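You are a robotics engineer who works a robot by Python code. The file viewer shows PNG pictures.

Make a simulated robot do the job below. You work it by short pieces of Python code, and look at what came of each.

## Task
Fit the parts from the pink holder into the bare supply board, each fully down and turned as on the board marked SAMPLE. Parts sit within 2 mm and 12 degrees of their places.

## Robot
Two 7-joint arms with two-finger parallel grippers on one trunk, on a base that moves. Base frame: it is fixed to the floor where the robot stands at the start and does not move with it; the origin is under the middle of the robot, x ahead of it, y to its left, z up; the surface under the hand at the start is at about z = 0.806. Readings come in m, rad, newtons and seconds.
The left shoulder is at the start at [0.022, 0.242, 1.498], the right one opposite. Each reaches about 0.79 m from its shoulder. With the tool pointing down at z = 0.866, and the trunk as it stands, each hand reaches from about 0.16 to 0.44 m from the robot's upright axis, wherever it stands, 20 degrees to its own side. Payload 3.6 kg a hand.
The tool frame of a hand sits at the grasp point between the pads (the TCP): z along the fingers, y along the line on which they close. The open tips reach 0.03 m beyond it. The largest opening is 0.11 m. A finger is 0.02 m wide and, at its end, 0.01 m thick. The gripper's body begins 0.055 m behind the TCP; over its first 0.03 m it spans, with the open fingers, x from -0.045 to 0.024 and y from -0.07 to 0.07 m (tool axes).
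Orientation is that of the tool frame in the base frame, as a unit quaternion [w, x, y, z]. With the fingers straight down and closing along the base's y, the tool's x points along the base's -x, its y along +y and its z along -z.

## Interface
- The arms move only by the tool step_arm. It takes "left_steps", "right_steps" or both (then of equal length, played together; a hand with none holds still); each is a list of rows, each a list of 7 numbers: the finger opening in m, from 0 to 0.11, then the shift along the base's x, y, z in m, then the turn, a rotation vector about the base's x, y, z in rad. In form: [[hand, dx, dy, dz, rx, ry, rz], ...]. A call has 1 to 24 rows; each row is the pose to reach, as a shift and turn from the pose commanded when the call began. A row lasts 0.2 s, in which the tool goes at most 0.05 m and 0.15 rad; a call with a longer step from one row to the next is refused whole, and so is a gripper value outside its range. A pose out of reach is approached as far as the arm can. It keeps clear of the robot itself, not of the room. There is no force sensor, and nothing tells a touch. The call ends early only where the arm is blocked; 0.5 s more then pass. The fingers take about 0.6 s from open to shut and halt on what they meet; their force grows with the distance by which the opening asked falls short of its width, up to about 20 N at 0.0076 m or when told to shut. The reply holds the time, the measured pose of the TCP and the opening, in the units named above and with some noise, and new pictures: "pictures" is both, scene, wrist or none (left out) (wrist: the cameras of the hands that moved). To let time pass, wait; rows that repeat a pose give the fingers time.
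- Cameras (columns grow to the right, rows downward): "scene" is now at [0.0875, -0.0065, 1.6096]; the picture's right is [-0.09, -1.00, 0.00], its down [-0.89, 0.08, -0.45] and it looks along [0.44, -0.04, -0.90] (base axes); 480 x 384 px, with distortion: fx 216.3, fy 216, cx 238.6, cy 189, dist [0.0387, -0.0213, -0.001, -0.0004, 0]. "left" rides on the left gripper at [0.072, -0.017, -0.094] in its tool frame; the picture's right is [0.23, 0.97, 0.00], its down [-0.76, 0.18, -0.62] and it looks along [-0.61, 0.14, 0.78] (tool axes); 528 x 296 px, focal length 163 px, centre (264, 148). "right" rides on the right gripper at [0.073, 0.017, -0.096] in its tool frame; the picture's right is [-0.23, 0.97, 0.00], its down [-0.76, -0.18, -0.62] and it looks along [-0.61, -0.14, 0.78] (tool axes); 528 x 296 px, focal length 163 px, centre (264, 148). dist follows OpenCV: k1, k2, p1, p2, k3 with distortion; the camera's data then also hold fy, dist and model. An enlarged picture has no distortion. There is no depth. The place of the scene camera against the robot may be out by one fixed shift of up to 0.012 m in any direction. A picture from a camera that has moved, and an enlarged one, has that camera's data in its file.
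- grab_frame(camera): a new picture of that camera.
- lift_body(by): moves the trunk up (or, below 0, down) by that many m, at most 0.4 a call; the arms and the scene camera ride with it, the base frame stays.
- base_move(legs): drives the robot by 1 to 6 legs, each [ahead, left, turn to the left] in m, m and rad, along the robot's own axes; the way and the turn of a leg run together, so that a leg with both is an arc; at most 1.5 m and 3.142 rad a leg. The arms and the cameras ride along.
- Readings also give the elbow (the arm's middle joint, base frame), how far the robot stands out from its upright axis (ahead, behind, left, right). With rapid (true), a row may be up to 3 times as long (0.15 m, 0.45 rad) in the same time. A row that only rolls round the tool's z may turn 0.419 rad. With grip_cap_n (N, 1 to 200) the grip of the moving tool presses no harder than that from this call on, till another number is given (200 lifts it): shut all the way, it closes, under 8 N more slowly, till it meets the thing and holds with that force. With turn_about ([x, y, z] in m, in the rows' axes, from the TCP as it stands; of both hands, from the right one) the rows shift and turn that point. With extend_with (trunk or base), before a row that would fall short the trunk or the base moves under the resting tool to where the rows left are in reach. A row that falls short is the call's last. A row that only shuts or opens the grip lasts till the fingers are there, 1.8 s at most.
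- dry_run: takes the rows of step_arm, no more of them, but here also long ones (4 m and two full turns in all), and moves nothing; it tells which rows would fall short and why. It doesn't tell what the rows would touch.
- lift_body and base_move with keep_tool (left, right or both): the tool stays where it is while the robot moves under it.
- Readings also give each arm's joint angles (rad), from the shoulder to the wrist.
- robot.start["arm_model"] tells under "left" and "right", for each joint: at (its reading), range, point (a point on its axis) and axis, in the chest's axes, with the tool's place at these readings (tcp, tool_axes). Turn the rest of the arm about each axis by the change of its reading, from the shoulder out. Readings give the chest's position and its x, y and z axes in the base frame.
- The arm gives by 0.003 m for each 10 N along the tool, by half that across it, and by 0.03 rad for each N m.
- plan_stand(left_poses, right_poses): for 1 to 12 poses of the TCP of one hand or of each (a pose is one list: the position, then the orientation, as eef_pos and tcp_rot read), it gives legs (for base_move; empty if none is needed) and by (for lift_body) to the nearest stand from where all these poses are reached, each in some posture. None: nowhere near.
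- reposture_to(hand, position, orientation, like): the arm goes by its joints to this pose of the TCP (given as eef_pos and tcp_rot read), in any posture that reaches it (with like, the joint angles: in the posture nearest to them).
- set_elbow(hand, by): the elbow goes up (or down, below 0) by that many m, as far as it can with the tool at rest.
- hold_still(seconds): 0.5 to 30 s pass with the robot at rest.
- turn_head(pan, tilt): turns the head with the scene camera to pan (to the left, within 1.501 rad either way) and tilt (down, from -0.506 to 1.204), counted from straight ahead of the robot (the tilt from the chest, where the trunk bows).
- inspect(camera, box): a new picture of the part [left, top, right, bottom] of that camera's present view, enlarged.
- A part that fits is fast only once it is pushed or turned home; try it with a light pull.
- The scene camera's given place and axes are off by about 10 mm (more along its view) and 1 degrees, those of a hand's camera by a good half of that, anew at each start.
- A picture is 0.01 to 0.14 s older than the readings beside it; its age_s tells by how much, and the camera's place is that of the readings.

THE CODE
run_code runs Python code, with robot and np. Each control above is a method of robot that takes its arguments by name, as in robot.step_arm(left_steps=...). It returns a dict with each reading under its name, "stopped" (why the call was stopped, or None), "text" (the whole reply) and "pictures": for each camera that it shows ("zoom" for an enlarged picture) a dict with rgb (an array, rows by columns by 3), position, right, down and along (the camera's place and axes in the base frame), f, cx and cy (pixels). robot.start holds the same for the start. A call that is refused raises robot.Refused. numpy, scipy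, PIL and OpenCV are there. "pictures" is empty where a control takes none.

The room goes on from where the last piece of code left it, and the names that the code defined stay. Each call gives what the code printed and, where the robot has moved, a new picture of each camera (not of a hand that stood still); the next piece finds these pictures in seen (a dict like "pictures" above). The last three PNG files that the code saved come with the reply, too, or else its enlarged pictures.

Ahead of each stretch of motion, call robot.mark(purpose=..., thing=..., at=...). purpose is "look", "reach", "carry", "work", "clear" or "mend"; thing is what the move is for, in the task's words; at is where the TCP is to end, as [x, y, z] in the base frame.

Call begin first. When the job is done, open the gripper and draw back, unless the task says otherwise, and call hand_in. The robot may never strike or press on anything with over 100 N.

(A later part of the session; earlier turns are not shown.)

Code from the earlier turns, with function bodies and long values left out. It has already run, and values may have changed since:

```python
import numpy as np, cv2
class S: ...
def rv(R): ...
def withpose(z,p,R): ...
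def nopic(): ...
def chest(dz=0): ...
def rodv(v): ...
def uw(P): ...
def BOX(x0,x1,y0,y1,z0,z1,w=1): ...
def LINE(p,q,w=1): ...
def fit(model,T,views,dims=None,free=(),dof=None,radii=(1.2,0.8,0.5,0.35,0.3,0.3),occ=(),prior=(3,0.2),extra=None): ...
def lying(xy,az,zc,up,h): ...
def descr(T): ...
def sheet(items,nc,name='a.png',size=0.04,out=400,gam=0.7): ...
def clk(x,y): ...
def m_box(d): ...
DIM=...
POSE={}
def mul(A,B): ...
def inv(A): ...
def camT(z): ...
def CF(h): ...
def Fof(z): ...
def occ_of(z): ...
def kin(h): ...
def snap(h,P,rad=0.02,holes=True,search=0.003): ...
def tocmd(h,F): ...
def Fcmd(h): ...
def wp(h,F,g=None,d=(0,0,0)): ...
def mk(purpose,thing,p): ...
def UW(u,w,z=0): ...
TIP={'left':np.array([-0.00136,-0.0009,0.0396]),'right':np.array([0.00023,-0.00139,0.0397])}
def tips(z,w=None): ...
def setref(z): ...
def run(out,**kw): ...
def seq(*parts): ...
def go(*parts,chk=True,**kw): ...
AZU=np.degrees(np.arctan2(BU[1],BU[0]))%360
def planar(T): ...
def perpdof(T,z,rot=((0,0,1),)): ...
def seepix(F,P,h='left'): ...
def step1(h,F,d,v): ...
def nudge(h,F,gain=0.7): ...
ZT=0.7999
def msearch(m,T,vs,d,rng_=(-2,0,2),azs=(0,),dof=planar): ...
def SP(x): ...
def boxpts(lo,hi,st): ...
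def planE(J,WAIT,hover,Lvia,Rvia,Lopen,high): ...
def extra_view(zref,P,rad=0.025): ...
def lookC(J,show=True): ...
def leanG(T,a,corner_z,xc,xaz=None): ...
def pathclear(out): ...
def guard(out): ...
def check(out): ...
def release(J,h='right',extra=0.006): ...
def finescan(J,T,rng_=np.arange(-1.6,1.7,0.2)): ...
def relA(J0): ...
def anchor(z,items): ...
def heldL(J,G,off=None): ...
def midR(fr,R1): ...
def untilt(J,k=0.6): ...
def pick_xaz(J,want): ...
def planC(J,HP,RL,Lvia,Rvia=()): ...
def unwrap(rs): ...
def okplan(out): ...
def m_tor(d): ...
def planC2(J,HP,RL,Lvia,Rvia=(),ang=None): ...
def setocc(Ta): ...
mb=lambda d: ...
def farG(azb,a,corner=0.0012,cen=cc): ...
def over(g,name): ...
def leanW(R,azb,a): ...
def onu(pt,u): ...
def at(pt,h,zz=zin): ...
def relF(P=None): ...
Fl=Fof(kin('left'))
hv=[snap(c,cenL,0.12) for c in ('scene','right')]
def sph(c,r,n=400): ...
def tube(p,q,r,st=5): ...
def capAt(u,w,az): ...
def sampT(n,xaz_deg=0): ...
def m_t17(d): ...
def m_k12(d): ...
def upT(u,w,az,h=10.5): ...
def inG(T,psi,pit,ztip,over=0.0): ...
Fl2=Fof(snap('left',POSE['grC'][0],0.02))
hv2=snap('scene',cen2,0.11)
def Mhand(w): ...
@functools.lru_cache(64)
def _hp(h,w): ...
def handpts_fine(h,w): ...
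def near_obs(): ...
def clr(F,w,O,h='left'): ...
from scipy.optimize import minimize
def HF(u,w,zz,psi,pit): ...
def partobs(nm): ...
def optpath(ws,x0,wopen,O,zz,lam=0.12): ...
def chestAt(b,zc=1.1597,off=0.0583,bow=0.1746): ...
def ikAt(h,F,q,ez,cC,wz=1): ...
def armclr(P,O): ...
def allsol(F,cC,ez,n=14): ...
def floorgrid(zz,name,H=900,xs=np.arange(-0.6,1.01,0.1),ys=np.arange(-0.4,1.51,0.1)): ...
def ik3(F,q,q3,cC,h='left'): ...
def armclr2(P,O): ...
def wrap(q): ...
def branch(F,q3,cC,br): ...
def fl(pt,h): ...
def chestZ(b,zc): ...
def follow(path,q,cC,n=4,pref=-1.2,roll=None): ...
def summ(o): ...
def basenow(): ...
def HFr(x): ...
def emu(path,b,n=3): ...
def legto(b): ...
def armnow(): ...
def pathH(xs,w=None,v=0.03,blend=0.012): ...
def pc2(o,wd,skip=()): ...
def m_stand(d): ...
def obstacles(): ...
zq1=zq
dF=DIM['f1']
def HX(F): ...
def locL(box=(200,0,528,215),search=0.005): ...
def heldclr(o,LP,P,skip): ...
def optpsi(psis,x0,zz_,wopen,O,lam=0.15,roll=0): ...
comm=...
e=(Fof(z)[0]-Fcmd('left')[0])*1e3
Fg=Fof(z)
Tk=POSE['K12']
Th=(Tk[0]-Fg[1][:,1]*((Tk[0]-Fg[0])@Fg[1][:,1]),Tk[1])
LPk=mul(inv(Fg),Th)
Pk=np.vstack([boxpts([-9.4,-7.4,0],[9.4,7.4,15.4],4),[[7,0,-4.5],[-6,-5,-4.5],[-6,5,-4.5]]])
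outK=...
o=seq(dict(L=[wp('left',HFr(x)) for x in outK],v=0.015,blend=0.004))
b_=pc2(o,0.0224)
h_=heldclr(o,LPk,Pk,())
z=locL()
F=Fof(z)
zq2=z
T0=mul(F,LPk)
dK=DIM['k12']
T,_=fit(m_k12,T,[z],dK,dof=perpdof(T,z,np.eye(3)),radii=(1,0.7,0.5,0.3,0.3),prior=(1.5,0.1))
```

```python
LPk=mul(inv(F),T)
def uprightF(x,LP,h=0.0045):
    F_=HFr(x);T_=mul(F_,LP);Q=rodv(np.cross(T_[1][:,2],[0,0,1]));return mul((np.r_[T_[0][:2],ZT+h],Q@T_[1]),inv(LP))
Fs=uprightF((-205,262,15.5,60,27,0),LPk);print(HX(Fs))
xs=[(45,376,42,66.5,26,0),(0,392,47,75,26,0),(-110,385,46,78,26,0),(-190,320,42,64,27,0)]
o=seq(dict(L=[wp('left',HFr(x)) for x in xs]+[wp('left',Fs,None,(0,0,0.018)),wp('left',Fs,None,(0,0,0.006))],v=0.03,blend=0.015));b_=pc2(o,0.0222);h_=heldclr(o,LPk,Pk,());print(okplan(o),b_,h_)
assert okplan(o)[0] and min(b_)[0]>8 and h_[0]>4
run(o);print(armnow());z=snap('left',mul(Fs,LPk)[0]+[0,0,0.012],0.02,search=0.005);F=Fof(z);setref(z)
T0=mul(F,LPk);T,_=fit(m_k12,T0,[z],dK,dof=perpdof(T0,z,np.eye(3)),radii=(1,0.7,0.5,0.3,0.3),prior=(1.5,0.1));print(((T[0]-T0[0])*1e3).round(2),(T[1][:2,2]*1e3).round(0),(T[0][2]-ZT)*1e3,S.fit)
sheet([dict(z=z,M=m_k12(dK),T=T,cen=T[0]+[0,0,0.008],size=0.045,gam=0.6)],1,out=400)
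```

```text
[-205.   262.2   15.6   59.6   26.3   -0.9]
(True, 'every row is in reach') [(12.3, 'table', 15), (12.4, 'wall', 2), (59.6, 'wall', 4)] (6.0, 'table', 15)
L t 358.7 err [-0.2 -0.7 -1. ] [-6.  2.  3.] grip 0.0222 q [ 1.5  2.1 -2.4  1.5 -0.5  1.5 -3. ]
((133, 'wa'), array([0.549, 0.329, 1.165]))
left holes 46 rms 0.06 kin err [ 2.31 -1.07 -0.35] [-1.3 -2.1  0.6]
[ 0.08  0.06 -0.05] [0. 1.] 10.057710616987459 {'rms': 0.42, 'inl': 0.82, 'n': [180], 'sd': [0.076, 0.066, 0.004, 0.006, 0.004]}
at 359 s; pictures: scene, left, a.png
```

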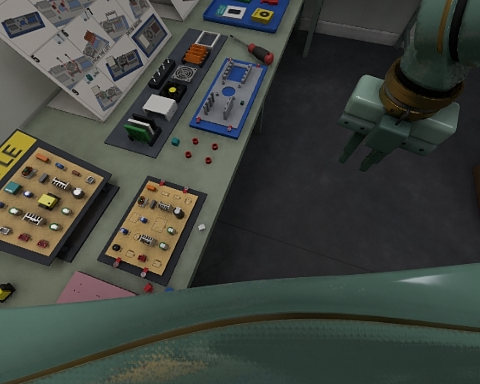

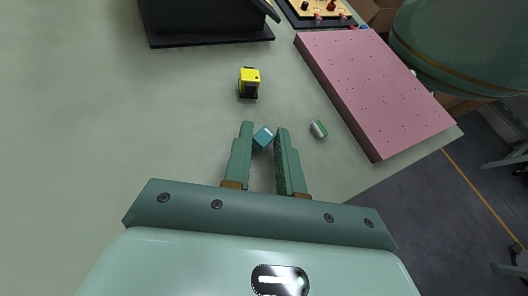

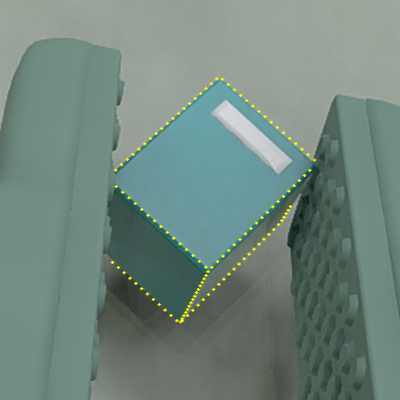

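```python
Fn=Fcmd('left');F1=(Fn[0]+[0,0,-0.0059],Fn[1]);back=-F1[1][:,2]
go(dict(L=[wp('left',F1)],v=0.003),('grip',{'left':0.034},1),chk=False)
mk('clear','relay',wp('left',HF(-215,305,50,64,27))[0])
o=seq(dict(L=[wp('left',F1,None,back*0.022+[0,0,0.003]),wp('left',HF(-215,305,50,64,27))],v=0.02));print(okplan(o))
assert okplan(o)[0];run(o)
T0=(np.r_[T[0][:2],ZT+0.0045],rodv([0,0,np.arctan2(T[1][1,0],T[1][0,0])]))
z=snap('left',T0[0]+[0,0,0.008],0.025,search=0.005);setref(z)
T=msearch(m_k12,T0,[z],dK,(-2,0,2));T,_=fit(m_k12,T,[z],dK,dof=planar(T),radii=(0.6,0.4,0.3));POSE['K12']=T;print(uw(T[0]),np.degrees(np.arctan2(T[1][1,0],T[1][0,0]))%360,S.fit)
sheet([dict(z=z,M=m_k12(dK),T=T,cen=T[0]+[0,0,0.008],size=0.045,gam=0.6)],1,out=400);S.loose=['T17','K12','grC','F1']
```

```text
L t 359.7 err [ 1.3 -0.6  0.5] [ 1. -6. -1.] grip 0.0342 q [ 1.6  2.1 -2.5  1.5 -0.6  1.5 -3. ]
(True, 'every row is in reach')
L t 360.9 err [ 0.8  0.3 -0. ] [ 4.  3. -0.] grip 0.0342 q [ 1.7  2.2 -2.3  1.5 -0.7  1.6 -2.8]
left holes 53 rms 0.06 kin err [ 1.29 -0.92 -0.02] [-0.1 -1.2  1.1]
[-209.61473526  265.21741276] 31.521554194780766 {'rms': 0.44, 'inl': 0.8, 'n': [95], 'sd': [0.068, 0.065, 0.007]}
at 361 s; pictures: scene, left, a.png
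```

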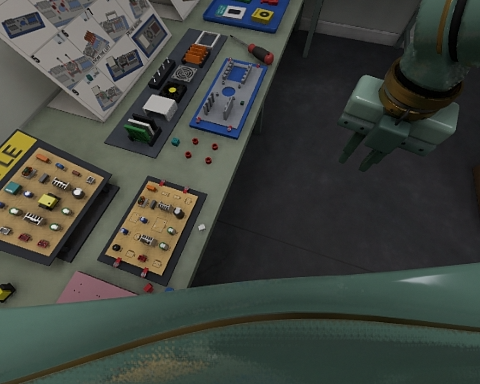

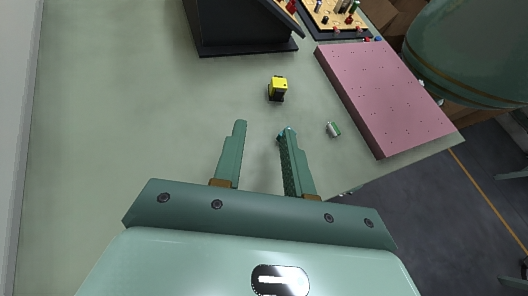

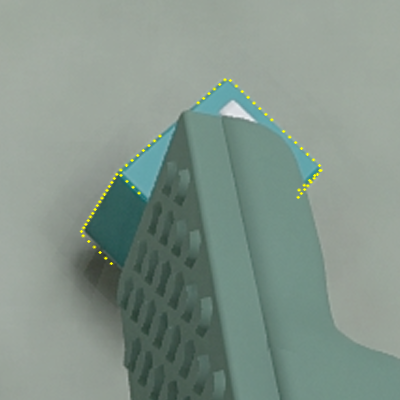

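```python
zq2['occ']=[occ_of(zq2)];Tf,dF2=fit(m_box,POSE['F1'],[zq1,zq2],dF,free=('W','D','H'),dof=np.c_[planar(POSE['F1']),np.r_[POSE['F1'][1].T@[0,0,1],0,0,0]],radii=(0.7,0.5,0.3,0.3),prior=(0.5,0.1));print(descr(Tf),uw(Tf[0]),(Tf[0][2]-ZT)*1e3,dF2,S.fit)
O=near_obs()
def cornerF(pt,psi,pit,roll,op,side=1):
    "hand pose with the middle of the lower tip edge of the left finger (or its lowest corner, when rolled) at pt"
    R=HFr((0,0,0,psi,pit,roll))[1];cs=[np.array([-10,side*(op/2+t),0]) for t in (0,11)]+[np.array([10,side*(op/2+t),0]) for t in (0,11)];zs=[(R@c_)[2] for c_ in cs];o_=np.argsort(zs)
    mid=(cs[o_[0]]+cs[o_[1]])/2 if zs[o_[1]]-zs[o_[0]]<2 else cs[o_[0]]
    P=UW(pt[0],pt[1],0);P[2]=ZT+pt[2]*1e-3;p=P-R@mid*1e-3;p[2]=P[2]-min(zs)*1e-3;return p,R
for roll in (0,10,20,30,45,60,75,90):
    best=None
    for w in (222,):
        def f(x):
            op=np.clip(x[3],0,110);c_=clr(cornerF((x[0],w,8.5),x[1],x[2],roll,op),round(op)*1e-3,O);return -min(c_[0][0]*2.5,c_[1][0],c_[2][0])+0.5*max(0,x[0]+19)+0.1*abs(op-x[3])
        for x0 in ([-20,0,22,100],[-22,-10,15,90]):
            s=minimize(f,x0,method='Nelder-Mead',options=dict(initial_simplex=np.array(x0)+np.vstack([np.zeros(4),np.diag([2,-5,4,-12])]),maxfev=110))
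            if best is None or s.fun<best.fun: best=s
    x=best.x;op=np.clip(x[3],0,110);F_=cornerF((x[0],222,8.5),x[1],x[2],roll,op);print(roll,x.round(1),HX(F_),clr(F_,round(op)*1e-3,O))
```

```text
base [ 0.6137 -0.056   0.8088] pins az -84.8 el -0.0 up 90.0 [-18.21805018 233.57517335] 8.914719343202538 {'W': 11.482934660729253, 'D': 5.802516984734567, 'H': 9.971076746255559, 'P': 7.6, 'L': 4.5} {'rms': 0.33, 'inl': 0.93, 'n': [134, 139], 'sd': [0.241, 0.041, 0.006, 0.22, 0.108, 0.107, 0.062]}
0 [-20.4  -4.6  19.3  86.3] [ 27.9 214.8  17.9  -4.6  19.3  -0. ] [(0.5, 'cheekL'), (-1.7, 'standbase'), (-2.4, 'panel')]
10 [-17.1  -1.2  20.2  99.1] [ 35.2 214.2  27.6  -1.2  20.2  10. ] [(-0.5, 'cheekL'), (1.3, 'panel'), (-1.3, 'panel')]
20 [-20.   0.  22. 100.] [ 33.9 210.7  36.6   0.   22.   20. ] [(-3.9, 'panel'), (-6.8, 'S_L13'), (-3.6, 'panel')]
30 [-19.2  -9.8  27.6 106.6] [ 27.5 194.7  44.7  -9.8  27.6  30. ] [(-1.6, 'cheekL'), (-4.0, 'panel'), (17.0, 'panel')]
45 [-17.8  -0.   23.3 102.5] [ 19.2 201.8  55.4  -0.   23.3  45. ] [(-2.9, 'cheekL'), (-6.1, 'S_L13'), (6.7, 'panel')]
60 [-19.   -0.6  22.5  98.5] [  2.2 199.9  61.3  -0.6  22.5  60. ] [(-3.9, 'cheekL'), (-7.1, 'S_K12'), (4.5, 'panel')]
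75 [-20.    0.2  22.4  98.8] [-14.  198.8  64.8   0.2  22.4  75. ] [(-4.0, 'cheekL'), (-5.2, 'S_K12'), (1.6, 'panel')]
90 [-20.   0.  26. 100.] [-20.  195.3  63.3   0.   26.   90. ] [(-1.0, 'cheekL'), (-3.9, 'panel'), (2.0, 'panel')]
at 361 s; pictures: none, as the robot has not moved
```

```python
DIM['f1']=dF=dict(dF2,W=11.6,D=5.75,H=10.0);POSE['F1']=Tf
FlA=Fof(kin('left'))
pc,Rc=CF('left');print(pc*1e3,Rc.round(2))
def obox(c,R,h):
    M=[]
    for k in range(3):
        i,j=(k+1)%3,(k+2)%3
        for a in (-1,1):
            for b in (-1,1):
                p=c+R[:,i]*a*h[i]+R[:,j]*b*h[j];M.append(LINE(p-R[:,k]*h[k],p+R[:,k]*h[k]))
    return M
def obar(p,q,hy,hz):
    p=np.array(p,float);q=np.array(q,float);a=(q-p)/np.linalg.norm(q-p);y=np.cross([0,0,1.],a);y/=np.linalg.norm(y);return obox((p+q)/2,np.column_stack([a,y,np.cross(a,y)]),[np.linalg.norm(q-p)/2,hy,hz])
Mc=obox(np.array([88,-20.5,-137.]),Rc,[12,12,12])+obar([33,-8,-157],[78,-18,-143],6,3)
FlH=(Fl[0]*0,None)
sheet([dict(z=hv[0],M=Mc,T=Fl,cen=Fl[0]+Fl[1]@np.array([0.065,-0.015,-0.145]),size=0.1),dict(z=hv2,M=Mc,T=Fl2,cen=Fl2[0]+Fl2[1]@np.array([0.065,-0.015,-0.145]),size=0.1)],2,out=700)
```

```text
[  86.56276618  -19.97422918 -131.38740172] [[ 0.23 -0.75 -0.62]
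 [ 0.97  0.18  0.14]
 [ 0.   -0.64  0.77]]
at 361 s; pictures: a.png
```

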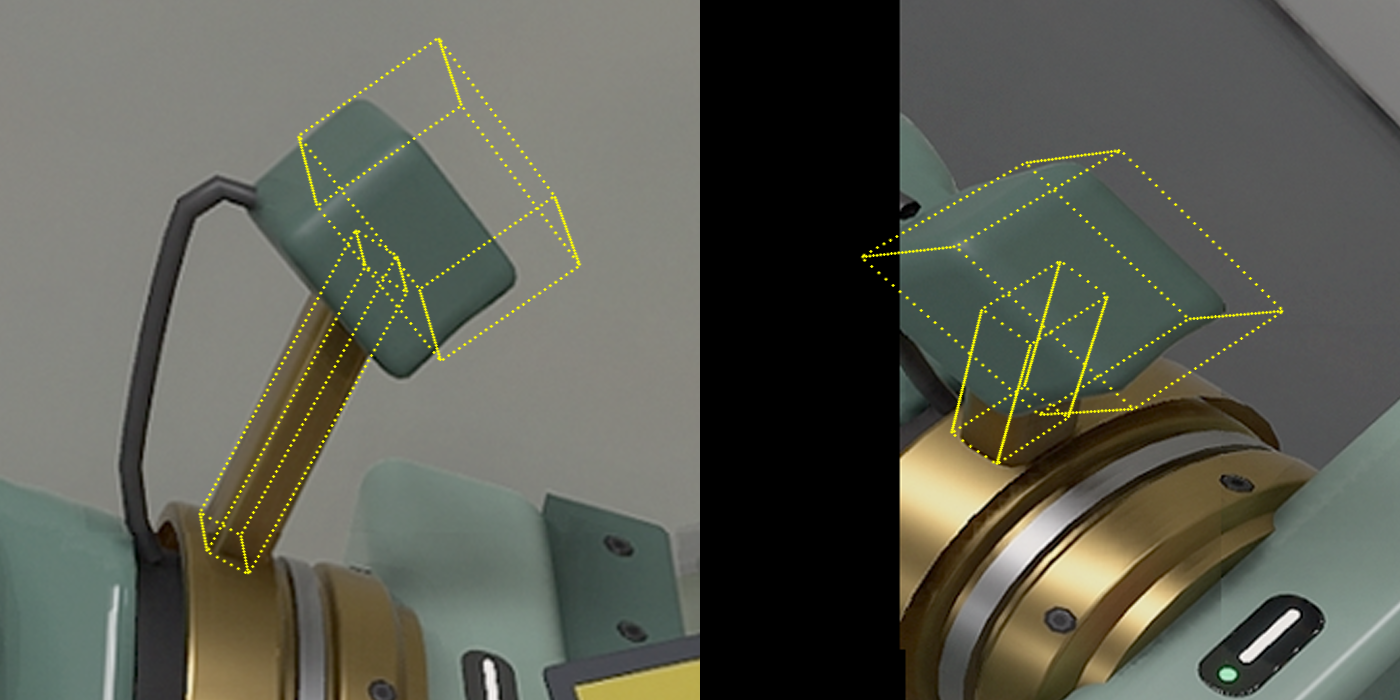

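```python
def m_hous(d): return [BOX(-d['a'],d['a'],-d['b'],d['b'],-d['c'],d['c'])]
vA=withpose(hv[0],*mul(inv(Fl),camT(hv[0])));vB=withpose(hv2,*mul(inv(Fl2),camT(hv2)));vA['occ']=vB['occ']=[]
Th0=(np.array([0.082,-0.019,-0.141]),Rc);dh=dict(a=12,b=12,c=10)
Th1,dh=fit(m_hous,Th0,[vA,vB],dh,free=('a','b','c'),radii=(3,2.5,2,1.5,1,0.7,0.5),prior=(3,0.05));print(Th1[0]*1e3,dh,S.fit,(rv(Th1[1]@Rc.T)*1e3).round(0))
Mc=obox(Th1[0]*1e3,Th1[1],[dh['a'],dh['b'],dh['c']])+obar([34,-7,-156],[75,-17,-142.5],6,3.7);I0=(np.zeros(3),np.eye(3))
sheet([dict(z=v,M=Mc,T=I0,cen=np.array([0.065,-0.015,-0.145]),size=0.1) for v in (vA,vB)],2,out=600)
```

```text
[  80.75540097  -18.52800723 -143.42073226] {'a': 10.68682425072487, 'b': 11.96098631794275, 'c': 11.312129735470098} {'rms': 0.56, 'inl': 0.81, 'n': [283, 176], 'sd': [0.071, 0.066, 0.039, 0.004, 0.004, 0.006, 0.072, 0.06, 0.037]} [ 131.   -5. -145.]
at 361 s; pictures: a.png
```

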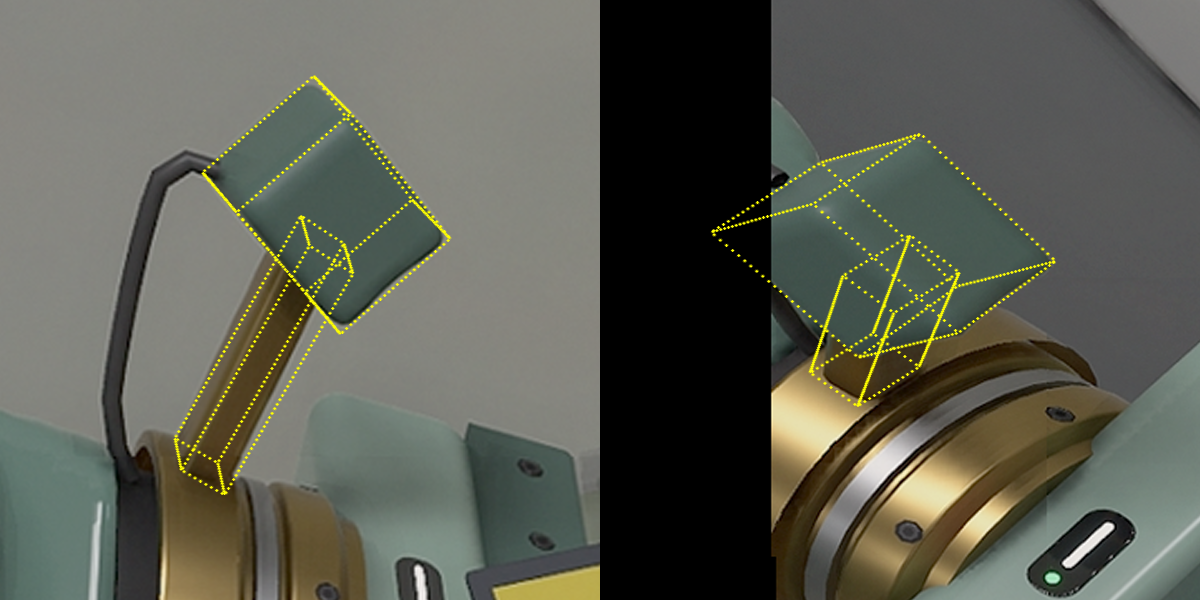

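```python
def oboxpts(c,R,h,st=2): return c+boxpts(-np.array(h),np.array(h),st)@R.T
def obarpts(p,q,hy,hz):
    p=np.array(p,float);q=np.array(q,float);a=(q-p)/np.linalg.norm(q-p);y=np.cross([0,0,1.],a);y/=np.linalg.norm(y);return oboxpts((p+q)/2,np.column_stack([a,y,np.cross(a,y)]),[np.linalg.norm(q-p)/2,hy,hz],1.5)
CAMP=np.vstack([oboxpts(np.array([80.8,-18.5,-143.4]),Rc,[12,12,12]),obarpts([32,-7,-157.5],[75,-17,-145.5],6,3.7)])
def handpts_fine(h,w):
    d=dict(_hp(h,round(float(w),4)));d['camera']=CAMP*([1,1,1] if h=='left' else [1,-1,1]);return d
handpts=handpts_fine
def deepest(psi,pit,roll,op,u=-17.5,zc=11.8,need=3):
    last=None
    for w in np.arange(250,215,-1.):
        c_=clr(cornerF((u,w,zc),psi,pit,roll,op),op*1e-3,O)
        if min(c_[0][0]+1.5,c_[1][0],c_[2][0])<need: return last,c_
        last=(w,c_)
    return last,c_
for roll in (-2,0,5,10):
    for pit in (18,20,22,24,26):
        u=-18 if abs(roll)<8 else -22.5
        print(roll,pit,deepest(0,pit,roll,0+94,u))
```

```text
-2 18 ((249.0, [(1.5, 'cheekL'), (3.3, 'standbase'), (6.7, 'panel')]), [(1.5, 'cheekL'), (2.3, 'standbase'), (5.9, 'panel')])
-2 20 ((248.0, [(1.5, 'cheekL'), (3.5, 'standbase'), (5.8, 'panel')]), [(1.5, 'cheekL'), (2.6, 'standbase'), (5.3, 'panel')])
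-2 22 ((240.0, [(1.5, 'cheekL'), (3.9, 'standbase'), (3.0, 'panel')]), [(1.5, 'cheekL'), (3.9, 'standbase'), (2.4, 'panel')])
-2 24 ((238.0, [(1.5, 'cheekL'), (7.2, 'standbase'), (3.1, 'panel')]), [(1.5, 'cheekL'), (7.2, 'standbase'), (2.9, 'panel')])
-2 26 ((235.0, [(1.5, 'cheekL'), (8.0, 'cheekL'), (3.7, 'panel')]), [(1.5, 'cheekL'), (8.0, 'cheekL'), (2.9, 'panel')])
0 18 ((249.0, [(1.5, 'cheekL'), (3.6, 'standbase'), (7.6, 'panel')]), [(1.5, 'cheekL'), (2.6, 'standbase'), (7.0, 'panel')])
0 20 ((247.0, [(1.5, 'cheekL'), (3.2, 'standbase'), (7.1, 'panel')]), [(1.5, 'cheekL'), (2.8, 'standbase'), (6.6, 'panel')])
0 22 ((237.0, [(1.5, 'cheekL'), (5.9, 'standbase'), (3.1, 'panel')]), [(1.5, 'cheekL'), (5.9, 'standbase'), (2.7, 'panel')])
0 24 ((233.0, [(1.5, 'cheekL'), (8.5, 'cheekL'), (3.5, 'panel')]), [(1.5, 'cheekL'), (8.5, 'cheekL'), (2.8, 'panel')])
0 26 ((234.0, [(1.5, 'cheekL'), (8.4, 'panel'), (3.6, 'panel')]), [(1.5, 'cheekL'), (7.7, 'panel'), (2.7, 'panel')])
5 18 (None, [(-0.2, 'cheekL'), (4.6, 'standbase'), (12.9, 'panel')])
5 20 (None, [(-0.2, 'cheekL'), (5.5, 'cheekL'), (13.3, 'panel')])
5 22 (None, [(-0.2, 'cheekL'), (5.5, 'cheekL'), (13.9, 'panel')])
5 24 (None, [(-0.2, 'cheekL'), (5.5, 'cheekL'), (14.7, 'panel')])
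5 26 (None, [(-0.2, 'cheekL'), (5.5, 'cheekL'), (15.7, 'panel')])
10 18 (None, [(-4.2, 'cheekL'), (-1.9, 'cheekL'), (17.2, 'panel')])
10 20 (None, [(-4.2, 'cheekL'), (-1.9, 'cheekL'), (17.6, 'panel')])
10 22 (None, [(-4.2, 'cheekL'), (-1.9, 'cheekL'), (18.2, 'panel')])
10 24 (None, [(-4.2, 'cheekL'), (-1.9, 'cheekL'), (18.9, 'panel')])
10 26 (None, [(-4.2, 'cheekL'), (-1.9, 'cheekL'), (19.1, 'panel')])
at 361 s; pictures: none, as the robot has not moved
```

```python
def cF(u,w,zc,pit,op,psi=0,roll=0): return cornerF((u,w,zc),psi,pit,roll,op)
Fpress=cF(-18.8,236,11.8,25,94);print(HX(Fpress),clr(Fpress,0.094,O),clr(cF(-18.8,236,15,25,94),0.094,O),clr(cF(-18.8,236,9.5,25,94),0.094,O))
S.loose=['T17','K12','grC']
entry=[(-120,380,55,76,27,0)]+comm[1:]+[(64,284,26,24,32,0),(55,279,26,16,33.5,0),(45.5,276,26,8,34.5,0),(36,273,26,0,34.5,0)]
o=seq(dict(L=[wp('left',HFr(x),0.034) for x in entry],v=0.02,blend=0.005));print(okplan(o),pc2(o,0.034))
o=seq(dict(L=[wp('left',HFr(x),0.034) for x in entry],v=0.04,blend=0.005),dict(L=[wp('left',cF(-17.5,262,16,28,94)),wp('left',cF(-18.8,236,15,25,94)),wp('left',cF(-18.8,236,9.5,25,94)),wp('left',cF(-18.8,262,9.5,25,94))],v=0.01,blend=0.002));print(okplan(o))
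b=S.r['robot x, y, heading'];cC=chest()
oo=follow([(36,273,26,0,34.5,0),tuple(HX(Fpress))],np.array([1.5,1.2,-2.,1.2,-1.2,1.9,-2.95]),cC);print(summ(oo))
```

```text
[ 33.7 231.8  20.9   0.   25.   -0. ] [(0.7, 'cheekL'), (7.7, 'cheekL'), (5.4, 'panel')] [(0.7, 'cheekL'), (7.7, 'cheekL'), (7.5, 'panel')] [(0.7, 'cheekL'), (7.7, 'cheekL'), (4.0, 'panel')]
(True, 'every row is in reach') [(8.7, 'cheek', 23), (10.0, 'cheekL', 36), (30.5, 'panel', 36)]
(True, 'every row is in reach')
err 0.0000 margin 0.12 (j7 at [35.0, 263.0, 25.0, 0.0, 32.0, 0.0]) arm (9, 'pa') end [ 0.8  1.2 -1.   1.3 -1.5  2.1 -2.9] el [0.67 0.13 1.04]
at 361 s; pictures: scene
```

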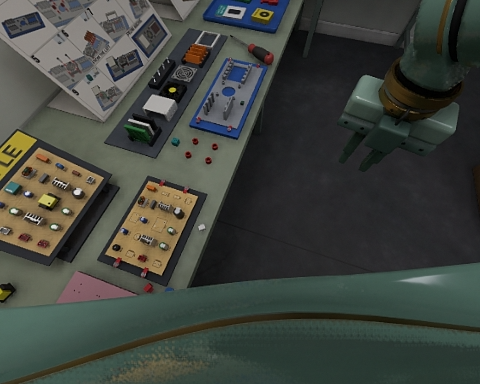

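```python
mk('reach','fuse inside the sample stand',tocmd('left',Fpress)[0])
o=seq(dict(L=[wp('left',HFr(x),0.034) for x in entry[:4]],v=0.03,blend=0.015));b_=pc2(o,0.034);assert okplan(o)[0] and min(b_)[0]>8
run(o);z=locL();setref(z)
o=pathH(entry[4:],0.034,v=0.016,blend=0.004);b_=pc2(o,0.034);print(okplan(o),b_,len(o['left'][0]));assert okplan(o)[0] and min(b_)[0]>6
run(o);print(armnow());z=locL((100,0,528,215));nopic()
```

```text
L t 364.1 err [ 0.   0.8 -0. ] [4. 1. 1.] grip 0.0342 q [ 1.8  1.5 -2.4  1.4 -0.3  1.1 -2.5]
holes 17 rms 0.04 kin err [ 2.95 -1.13 -0.65] pose [ 72.  350.9  35.4  58.9  28.1  -0.2] cmd [ 72.  350.   35.   58.9  27.9   0. ]
(True, 'every row is in reach') [(8.7, 'cheek', 8), (10.0, 'cheekL', 24), (30.5, 'panel', 24)] 25
L t 369.7 err [-0.4 -0.2  0.4] [-1.  5.  3.] grip 0.0342 q [ 1.6  1.2 -2.1  1.2 -1.1  1.9 -2.9]
((35, 'wa'), array([0.689, 0.1  , 1.115]))
holes 44 rms 0.08 kin err [ 1.69 -1.1   0.07] pose [ 36.3 272.9  25.2   0.1  34.2  -0. ] cmd [ 36.  273.   26.    0.   34.5  -0. ]
at 370 s; pictures: scene, left, a.png
```

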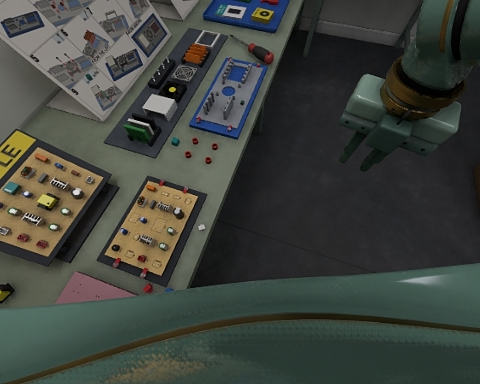

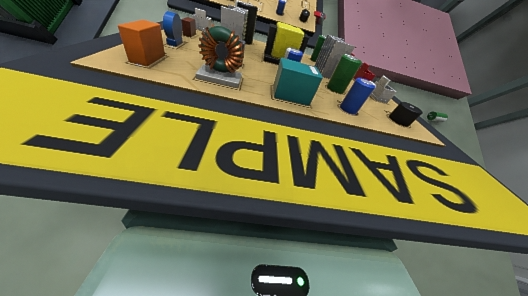

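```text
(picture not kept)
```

```python
setref(z)
def cornerOf(F,op):
    X=F[0]+F[1]@np.array([-10,op/2+5.5,0])*1e-3;return np.r_[uw(X),(X[2]-ZT)*1e3].round(2)
def rep():
    z=locL((100,0,528,215));op=S.r['left_grip_width']*1e3;a=cornerOf(Fof(z),op);b=cornerOf(Fcmd('left'),op);print('  corner',a,'cmd',b,'lag',(a-b).round(2),'op',op);return z
o=seq(dict(L=[wp('left',cF(-16.3,262,16.5,29,94),0.094),wp('left',cF(-17,246,15.5,25.8,94),0.094)],v=0.008,blend=0.003));b_=pc2(o,0.094);print(okplan(o),b_);assert okplan(o)[0] and min(b_)[0]>1.5
run(o);z=rep();nudge('left',Fof(z))
step1('left',cF(-18.2,236.2,14.8,25,94),(0,0,0),0.004);z=rep();print(armnow(),S.r['left_joint angles']);nopic()
```

```text
(True, 'every row is in reach') [(2.5, 'cheekL', 7), (9.5, 'cheekL', 7), (12.7, 'panel', 7)]
L t 371.7 err [-0.9 -0.8  1. ] [-2. -8. -1.] grip 0.0943 q [ 1.5  1.2 -2.   1.3 -1.1  1.9 -3. ]
holes 50 rms 0.08 kin err [ 2.75 -2.95  0.49] pose [ 35.6 241.3  25.5   0.1  26.2   0. ] cmd [ 35.5 241.6  24.5   0.   25.8   0. ]
  corner [-17.02 245.68  16.46] cmd [-17.15 246.    15.5 ] lag [ 0.13 -0.32  0.96] op 94.3
holes 53 rms 0.08 kin err [ 1.63 -3.38 -0.39] pose [ 33.8 231.6  24.4  -0.1  25.   -0.2] cmd [ 34.3 232.   23.9   0.   25.   -0. ]
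  corner [-18.91 235.88  15.48] cmd [-18.35 236.2   14.8 ] lag [-0.56 -0.32  0.68] op 94.3
((27, 'pa'), array([0.688, 0.098, 1.103])) [1.477, 1.211, -2.033, 1.279, -1.033, 1.871, -2.951]
at 373 s; pictures: scene, left, a.png
```

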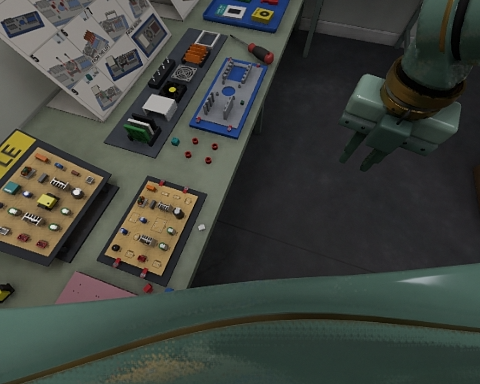

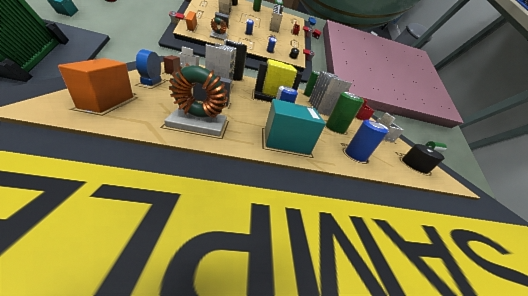

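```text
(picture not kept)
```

```python
mk('work','drag the fuse out from the stand\'s side plate',tocmd('left',cF(-5,265,10,25,60))[0])
step1('left',cF(-18.0,236.4,9.3,25,94),(0,0,0),0.003);z=rep();nopic()
```

```text
holes 49 rms 0.08 kin err [ 2.6  -1.68  0.5 ] pose [ 34.5 232.3  19.8  -0.   24.9  -0.3] cmd [ 34.5 232.2  18.4   0.   25.    0. ]
  corner [-18.29 236.49  10.96] cmd [-18.2 236.4   9.3] lag [-0.09  0.09  1.66] op 94.39999999999999
at 373 s; pictures: scene, left, a.png
```

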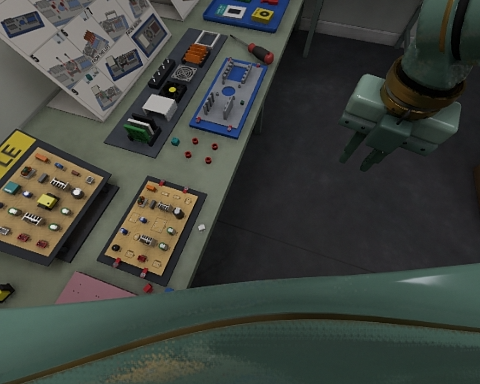

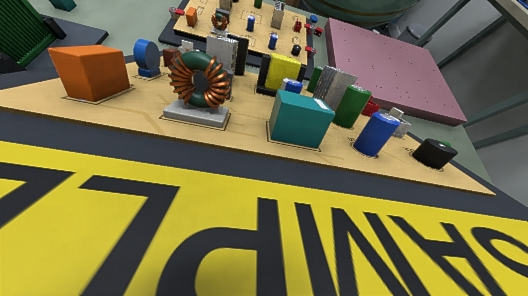

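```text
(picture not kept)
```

```python
o=seq(dict(L=[wp('left',cF(-18.0,236.6,8.7,25,94))],v=0.002),dict(L=[wp('left',cF(-17.0,246.6,8.7,25,94))],v=0.002));run(o);z=rep();nopic()
```

```text
L t 375.1 err [-0.9  0.2 -0.6] [3. 5. 1.] grip 0.0944 q [ 1.5  1.2 -2.   1.2 -1.   1.9 -3. ]
holes 47 rms 0.08 kin err [ 2.32 -2.44  1.42] pose [ 35.9 241.7  19.5  -0.   24.8  -0.6] cmd [ 35.5 242.4  17.8   0.   25.   -0. ]
  corner [-16.89 245.69  10.95] cmd [-17.2 246.6   8.7] lag [ 0.31 -0.91  2.25] op 94.39999999999999
at 375 s; pictures: scene, left, a.png
```

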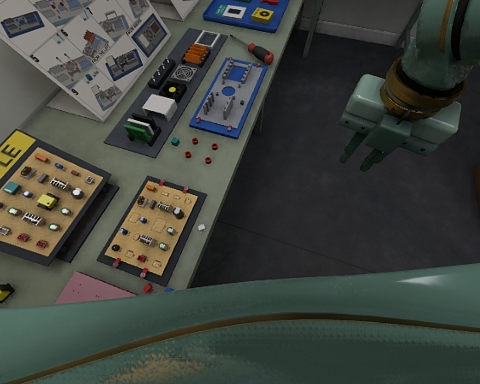

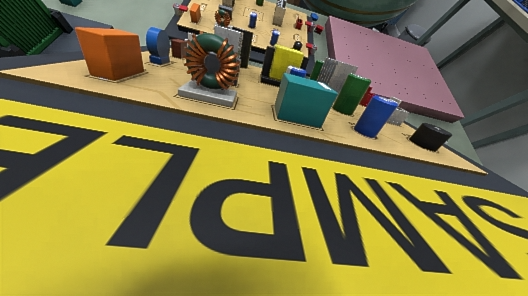

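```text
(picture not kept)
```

```python
def pitAt(w): return float(np.interp(w,[246,256,264,278,291,305,322,335],[25,26,29.5,35.5,41.5,47,53,57.5]))
def dragplan(u0,w0,op0,n,du,dw,dop,zc):
    P=[];Rr=[];G_=[]
    for i in range(1,n+1):
        op=op0+dop*i;F_=cF(u0+du*i,w0+dw*i,zc,pitAt(w0+dw*i),op);p,R=tocmd('left',F_);P.append(p);Rr.append(R);G_.append(op*1e-3)
    return {'left':(np.array(P),np.array(Rr),np.array(G_))}
def pc3(o):
    tr=o['left'];best=[(99,'',0)]*3
    for i in range(len(tr[0])):
        c_=clr((tr[0][i]+tr[1][i]@TIP['left'],tr[1][i]),tr[2][i],O);best=[min(b,(a[0],a[1],i)) for a,b in zip(c_,best)]
    return best
oall=dragplan(-17,246.6,94,26,1.85,3.05,-3.3,8.7);print(okplan(oall),pc3(oall))
o=dragplan(-17,246.6,94,8,1.85,3.05,-3.3,8.7);run(o);z=rep();print(armnow());nopic()
```

```text
(True, 'every row is in reach') [(2.7, 'standbase', 0), (9.4, 'standbase', 0), (7.7, 'panel', 0)]
L t 377.3 err [ 0.5 -0.7  0.4] [-3.  3.  0.] grip 0.0675 q [ 1.4  1.2 -1.9  1.2 -1.2  1.9 -2.9]
holes 43 rms 0.07 kin err [ 1.88 -1.27 -0.04] pose [ 37.2 264.6  19.2  -0.2  31.9  -0.4] cmd [ 37.1 265.6  17.1   0.   32.5  -0. ]
  corner [ -2.06 269.89  10.91] cmd [ -2.15 271.     8.7 ] lag [ 0.09 -1.11  2.21] op 67.5
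((39, 'wa'), array([0.686, 0.1  , 1.099]))
at 377 s; pictures: scene, left, a.png
```

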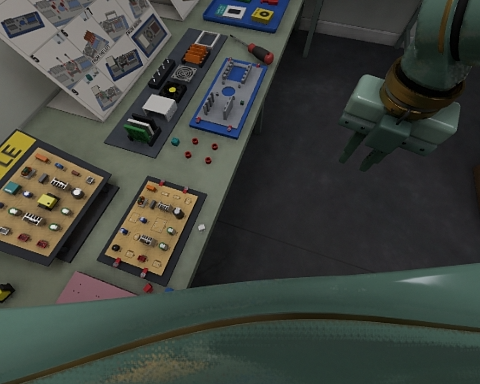

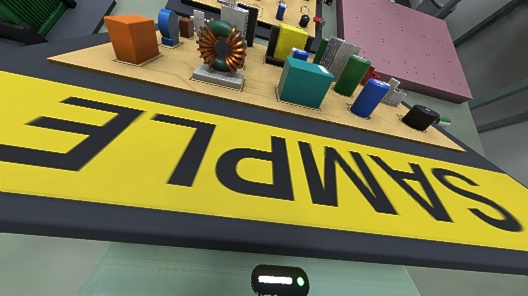

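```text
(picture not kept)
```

```python
u0,w0,op0=-17+1.85*8,246.6+3.05*8,94-3.3*8
o=dragplan(u0,w0,op0,9,1.85,3.05,-3.3,8.7);run(o);z=rep();a=cornerOf(Fof(z),S.r['left_grip_width']*1e3)
if a[2]>10.2:
    u0,w0,op0=u0+1.85*9,w0+3.05*9,op0-3.3*9
    o=dragplan(u0,w0,op0,9,2.0,3.05,-3.3,8.7);run(o);z=rep()
print(armnow());nopic()
```

```text
L t 379.5 err [-1.   0.6 -0.1] [ 0.  0. -3.] grip 0.0385 q [ 1.5  1.3 -1.8  1.3 -1.3  1.8 -2.8]
holes 19 rms 0.07 kin err [ 1.81 -1.25 -0.19] pose [ 38.6 290.3  18.   -0.4  43.8  -0.4] cmd [ 38.9 291.5  15.8   0.   44.4  -0. ]
  corner [ 13.81 297.25  10.92] cmd [ 14.15 298.45   8.7 ] lag [-0.34 -1.2   2.22] op 38.5
L t 381.6 err [-0.5 -0.4 -0.2] [-4. -0. -4.] grip 0.0075 q [ 1.5  1.3 -1.8  1.4 -1.4  1.7 -2.6]
few holes 0
  corner [ 31.33 322.51  11.53] cmd [ 32.8 325.9   8.7] lag [-1.47 -3.39  2.83] op 7.5
((43, 'wa'), array([0.685, 0.124, 1.122]))
at 382 s; pictures: scene, left, a.png
```

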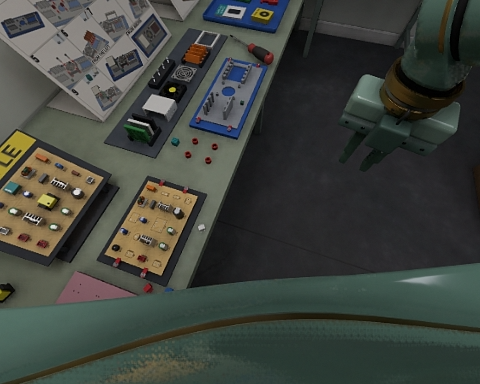

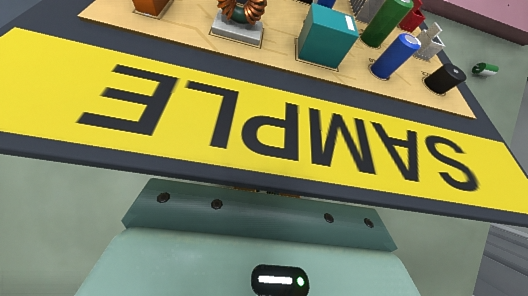

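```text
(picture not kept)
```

```python
def bestpit(u,w,z_,psi,op):
    r=[(min(c_[0][0]+3,c_[1][0],c_[2][0]),p,c_) for p in range(24,62,2) for c_ in [clr(HF(u,w,z_,psi,p),op,O)]];return max(r,key=lambda a:a[0])
for psi,cands in ((0,[(37,317)]),(12,[(40,316),(45,312)]),(24,[(42,318),(50,314),(36,322)]),(36,[(40,324),(50,320),(32,328)]),(46,[(34,330),(28,334),(40,334)]),(54,[(22,338),(30,342),(24,346)])):
    for u,w in cands: print(psi,u,w,bestpit(u,w,24,psi,0.024))
for psi in (42,46,50,54):
    print('grasp',psi,bestpit(28,322,15.5,psi,0.024))
```

```text
0 37 317 (15.1, 54, [(12.1, 'standbase'), (15.5, 'panel'), (43.3, 'panel')])
12 40 316 (11.8, 50, [(11.6, 'standbase'), (11.8, 'panel'), (42.0, 'panel')])
12 45 312 (10.2, 48, [(11.3, 'standbase'), (10.2, 'wall'), (41.4, 'panel')])
24 42 318 (6.1, 46, [(11.1, 'standbase'), (6.1, 'cheekL'), (44.4, 'panel')])
24 50 314 (7.6, 44, [(10.8, 'standbase'), (7.6, 'wall'), (43.6, 'panel')])
24 36 322 (6.3, 48, [(11.3, 'standbase'), (6.3, 'cheekL'), (45.0, 'panel')])
36 40 324 (2.9, 40, [(10.3, 'standbase'), (2.9, 'cheekL'), (47.7, 'panel')])
36 50 320 (3.7, 38, [(10.1, 'standbase'), (3.7, 'cheekL'), (46.4, 'panel')])
36 32 328 (5.5, 42, [(10.6, 'standbase'), (5.5, 'cheekL'), (48.8, 'panel')])
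46 34 330 (6.5, 32, [(9.5, 'standbase'), (6.5, 'wall'), (53.1, 'panel')])
46 28 334 (8.6, 38, [(10.1, 'standbase'), (8.6, 'cheekL'), (52.4, 'panel')])
46 40 334 (5.4, 34, [(9.7, 'standbase'), (5.4, 'cheekL'), (54.9, 'panel')])
54 22 338 (12.7, 34, [(9.7, 'standbase'), (14.2, 'cheekL'), (53.8, 'panel')])
54 30 342 (12.5, 32, [(9.5, 'standbase'), (12.5, 'cheekL'), (58.0, 'panel')])
54 24 346 (12.9, 36, [(9.9, 'standbase'), (15.0, 'cheekL'), (58.9, 'panel')])
grasp 42 (4.4, 36, [(1.4, 'standbase'), (5.7, 'cheekL'), (40.6, 'panel')])
grasp 46 (4.2, 34, [(1.2, 'standbase'), (5.1, 'cheekL'), (40.3, 'panel')])
grasp 50 (4.0, 32, [(1.0, 'standbase'), (4.8, 'cheekL'), (39.3, 'panel')])
grasp 54 (3.8, 30, [(0.8, 'standbase'), (4.8, 'cheekL'), (37.8, 'panel')])
at 382 s; pictures: none, as the robot has not moved
```

```python
def optfree(psi,x0,op,lam=0.06):
    x0=np.array(x0,float)
    def f(x):
        c_=clr(HF(x[0],x[1],max(x[2],24),psi,x[3]),op,O);v=np.minimum([c_[0][0]+3,c_[1][0],c_[2][0]],12);return -(v.min()+0.05*v.sum())+lam*np.linalg.norm((x-x0)*[1,1,1,0.5])
    x=minimize(f,x0,method='Nelder-Mead',options=dict(initial_simplex=x0+np.vstack([np.zeros(4),np.diag([-10,8,6,5])]),maxfev=150)).x
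    r=(round(x[0],1),round(x[1],1),round(max(x[2],24),1),psi,round(x[3],1));print(r,clr(HF(*r),op,O));return r
tr_=[optfree(psi,x0,0.012) for psi,x0 in ((12,(34,320,25,52)),(24,(24,330,25,52)),(36,(18,338,25,47)),(46,(18,340,25,40)))]
view=(20,340,25,53,33)
for x in (view,(22,338,25,53,30),(18,338,22,54,30)):
    F_=HF(*x);cp=mul(F_,CF('left'))[0];cu=uw(cp);hz=(cp[2]-ZT)*1e3;print(x,clr(F_,0.024,O),cu.round(0),round(hz),'sees w>',round(341-(cu[1]-341)*118/(hz-124)),seepix(F_,UW(28,321,-3))[0])
```

```text
(33.9, 320.1, 24.8, 12, 51.5) [(12.6, 'standbase'), (11.8, 'panel'), (43.3, 'panel')]
(23.3, 333.1, 24, 24, 52.4) [(11.9, 'standbase'), (10.3, 'panel'), (46.4, 'panel')]
(17.9, 339.1, 24.2, 36, 48.6) [(11.6, 'standbase'), (9.2, 'panel'), (50.4, 'panel')]
(16.3, 337.6, 24.0, 46, 40.3) [(10.4, 'standbase'), (11.9, 'panel'), (53.4, 'panel')]
(20, 340, 25, 53, 33) [(10.6, 'standbase'), (15.0, 'wall'), (57.0, 'panel')] [-18. 394.] 169 sees w> 203 [272. 124.]
(22, 338, 25, 53, 30) [(10.3, 'standbase'), (13.3, 'wall'), (57.0, 'panel')] [-22. 396.] 166 sees w> 184 [272. 128.]
(18, 338, 22, 54, 30) [(7.3, 'standbase'), (16.0, 'wall'), (54.7, 'panel')] [-27. 396.] 163 sees w> 174 [271. 124.]
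at 382 s; pictures: none, as the robot has not moved
```

```python
F0=Fcmd('left');view=(15,333.5,25,48.5,35)
o=seq(dict(L=[wp('left',F0,None,(0,0,0.009))],v=0.004),dict(L=[wp('left',HF(*x)) for x in tr_[:3]]+[wp('left',HF(*view),0.026)],v=0.016,blend=0.004));b_=pc2(o,0.02);print(okplan(o),b_,len(o['left'][0]))
assert okplan(o)[0] and min(b_[1:])[0]>7
mk('reach','fuse at the back of the sample stand',tocmd('left',HF(28,322,15.5,48,33))[0]);run(o);z=locL();setref(z) if z['nh'] else None
sheet([dict(z=z,cen=UW(28,321,-4),size=0.06,gam=0.45,pts=tips(z))],1,out=600)
```

```text
(True, 'every row is in reach') [(4.4, 'standbase', 0), (8.8, 'wall', 19), (35.7, 'panel', 0)] 27
L t 387.9 err [ 1.5 -0.1 -2. ] [ -5. -11.   0.] grip 0.0256 q [ 1.3  1.6 -1.9  1.5 -0.6  1.2 -2.5]
holes 37 rms 0.06 kin err [ 2.48 -2.45  1.3 ] pose [ 14.4 333.5  25.3  48.4  34.9   0.3] cmd [ 15.  333.5  25.   48.5  35.    0. ]
at 388 s; pictures: scene, left, a.png
```

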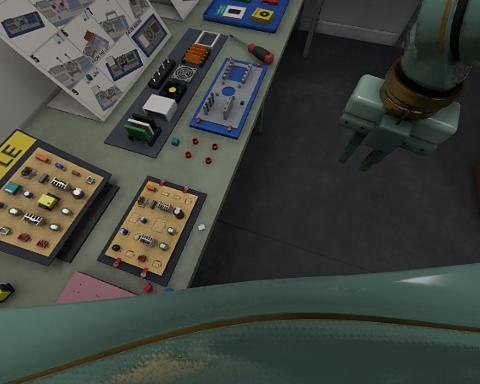

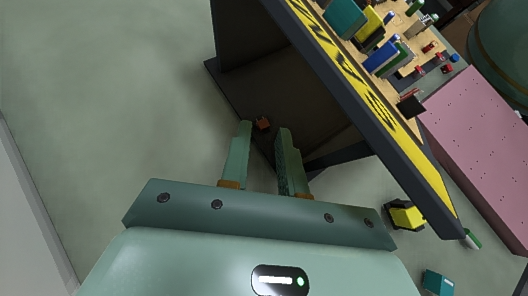

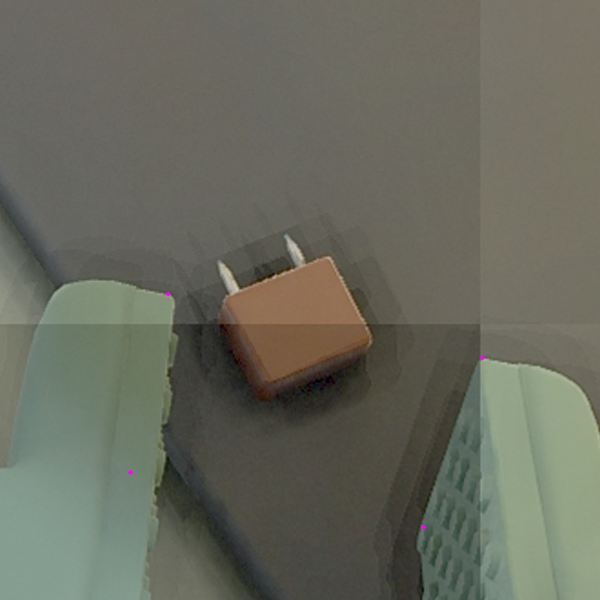

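```python
p,d=clk(298,312);X=p+d*(ZT+0.0118-p[2])/d[2];T0=lying(X[:2],AZU-8,ZT+0.0089,90,dF['H'])
T=msearch(m_box,T0,[z],dF,(-1.5,0,1.5),(-12,0,12));T,_=fit(m_box,T,[z],dF,dof=planar(T),radii=(0.6,0.4,0.3));POSE['F1']=T;cF1=T[0]+T[1][:,2]*0.005;print(descr(T),uw(cF1),S.fit)
pts={'c%d%d'%(a,b):np.array([a*5.8,0,b*10.]) for a in(-1,1) for b in(0,1)};pts.update({'pin%d'%a:np.array([a*3.8,0,-4.5]) for a in(-1,1)})
for psi,pit in ((48,32),(52,30),(56,28)):
    F_=HF(*uw(cF1),15.3,psi,pit);f=np.r_[F_[1][:2,2],0];f/=np.linalg.norm(f)
    print(psi,pit,{k:(round(float((T[1]@v*1e-3+T[0]-cF1)@f*1e3),1),round(float((T[1]@v*1e-3+T[0]-cF1)@F_[1][:,1]*1e3),1)) for k,v in pts.items()})
    for ov in (2,4,6): 
        F2=(F_[0]+f*ov*1e-3,F_[1]);print('    ',ov,clr(F2,0.022,O))
sheet([dict(z=z,M=m_box(dF),T=T,size=0.035,gam=0.45)],1,out=400)
```

```text
base [ 0.7073 -0.0949  0.8088] pins az -90.5 el 0.0 up 90.0 [ 25.88011457 322.87247022] {'rms': 0.43, 'inl': 0.87, 'n': [110], 'sd': [0.051, 0.051, 0.01]}
48 32 {'c-10': (0.8, -7.6), 'c-11': (-7.4, -1.9), 'c10': (7.4, 1.9), 'c11': (-0.8, 7.6), 'pin-1': (5.6, -8.6), 'pin1': (10.0, -2.4)}
     2 [(0.8, 'standbase'), (6.2, 'cheekL'), (40.0, 'panel')]
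     4 [(0.8, 'standbase'), (4.2, 'cheekL'), (38.9, 'panel')]
     6 [(0.8, 'standbase'), (2.2, 'cheekL'), (37.9, 'panel')]
52 30 {'c-10': (1.3, -7.5), 'c-11': (-7.3, -2.4), 'c10': (7.3, 2.4), 'c11': (-1.3, 7.5), 'pin-1': (6.2, -8.2), 'pin1': (10.1, -1.7)}
     2 [(0.6, 'standbase'), (5.9, 'cheekL'), (38.8, 'panel')]
     4 [(0.6, 'standbase'), (3.9, 'cheekL'), (37.7, 'panel')]
     6 [(0.6, 'standbase'), (1.9, 'cheekL'), (36.7, 'panel')]
56 28 {'c-10': (1.8, -7.4), 'c-11': (-7.1, -2.9), 'c10': (7.1, 2.9), 'c11': (-1.8, 7.4), 'pin-1': (6.7, -7.7), 'pin1': (10.2, -0.9)}
     2 [(-0.1, 'cheekL'), (5.8, 'cheekL'), (36.8, 'panel')]
     4 [(-0.3, 'cheekL'), (3.9, 'cheekL'), (35.9, 'panel')]
     6 [(-0.2, 'cheekL'), (1.9, 'cheekL'), (34.9, 'panel')]
at 388 s; pictures: a.png
```

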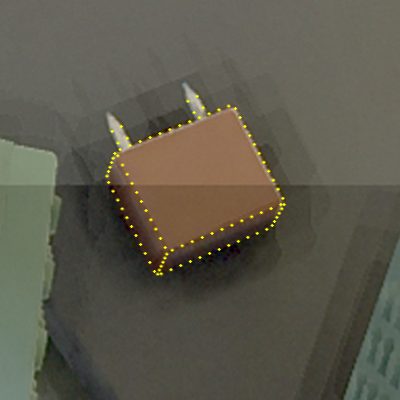

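```python
F_=HF(*uw(cF1),15.0,48,32);f=np.r_[F_[1][:2,2],0];f/=np.linalg.norm(f);Gf=(F_[0]+f*0.0052,F_[1]);print(clr(Gf,0.0235,O))
mk('reach','fuse at the back of the sample stand',tocmd('left',Gf)[0])
o=seq(dict(L=[wp('left',Gf,None,-f*0.005+[0,0,0.003])],v=0.006));print(pc2(o,0.0256));run(o);z=locL();nudge('left',Fof(z))
go(dict(L=[wp('left',Gf)],v=0.003),chk=False);z=locL();e=(Fof(z)[0]-Gf[0])*1e3;print('err along',e@f,'side',e@Gf[1][:,1],'z',e[2])
if abs(e@f)<1.3 and e[2]<1.2:
    go(('grip',{'left':0.009},1),chk=False);z=locL()
F=Fof(z);T=msearch(m_box,POSE['F1'],[z],dF,(-1.5,0,1.5),(-25,-12,0,12));T,_=fit(m_box,T,[z],dF,dof=planar(T),radii=(0.6,0.4,0.3));print(descr(T),S.fit)
sheet([dict(z=z,M=m_box(dF),T=T,size=0.04,gam=0.45,pts=tips(z))],1,out=500)
```

```text
[(0.5, 'standbase'), (3.0, 'cheekL'), (38.1, 'panel')]
[(3.5, 'standbase', 3), (8.0, 'cheekL', 3), (42.6, 'panel', 3)]
L t 389.2 err [ 1.  -0.7  1.3] [6. 1. 2.] grip 0.0256 q [ 1.3  1.6 -1.9  1.5 -0.5  1.2 -2.5]
holes 32 rms 0.06 kin err [ 2.36 -1.62  0.04] pose [ 26.1 322.4  17.6  48.   32.2  -0.3] cmd [ 26.  322.7  18.   48.   32.    0. ]
L t 390.0 err [-0.6  1.3 -1.1] [-4. -0.  1.] grip 0.0256 q [ 1.3  1.6 -1.9  1.5 -0.5  1.2 -2.5]
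holes 27 rms 0.06 kin err [ 0.95 -1.85  0.49] pose [ 29.7 319.4  15.   48.2  31.9   0.1] cmd [ 29.7 319.4  15.   48.   32.    0. ]
err along -0.06054552795724845 side 0.013186466984709592 z 0.017720686819377995
L t 391.0 err [0.1 0.  0.4] [-2.  2. -1.] grip 0.0145 q [ 1.3  1.6 -1.9  1.5 -0.5  1.2 -2.5]
holes 26 rms 0.08 kin err [ 1.72 -0.26  0.86] pose [ 30.2 319.9  15.   48.2  31.9   0.1] cmd [ 29.7 319.4  15.   48.   32.    0. ]
base [ 0.7076 -0.0952  0.8088] pins az -91.2 el 0.0 up 90.0 {'rms': 0.49, 'inl': 0.77, 'n': [84], 'sd': [0.064, 0.053, 0.01]}
at 391 s; pictures: scene, left, a.png
```

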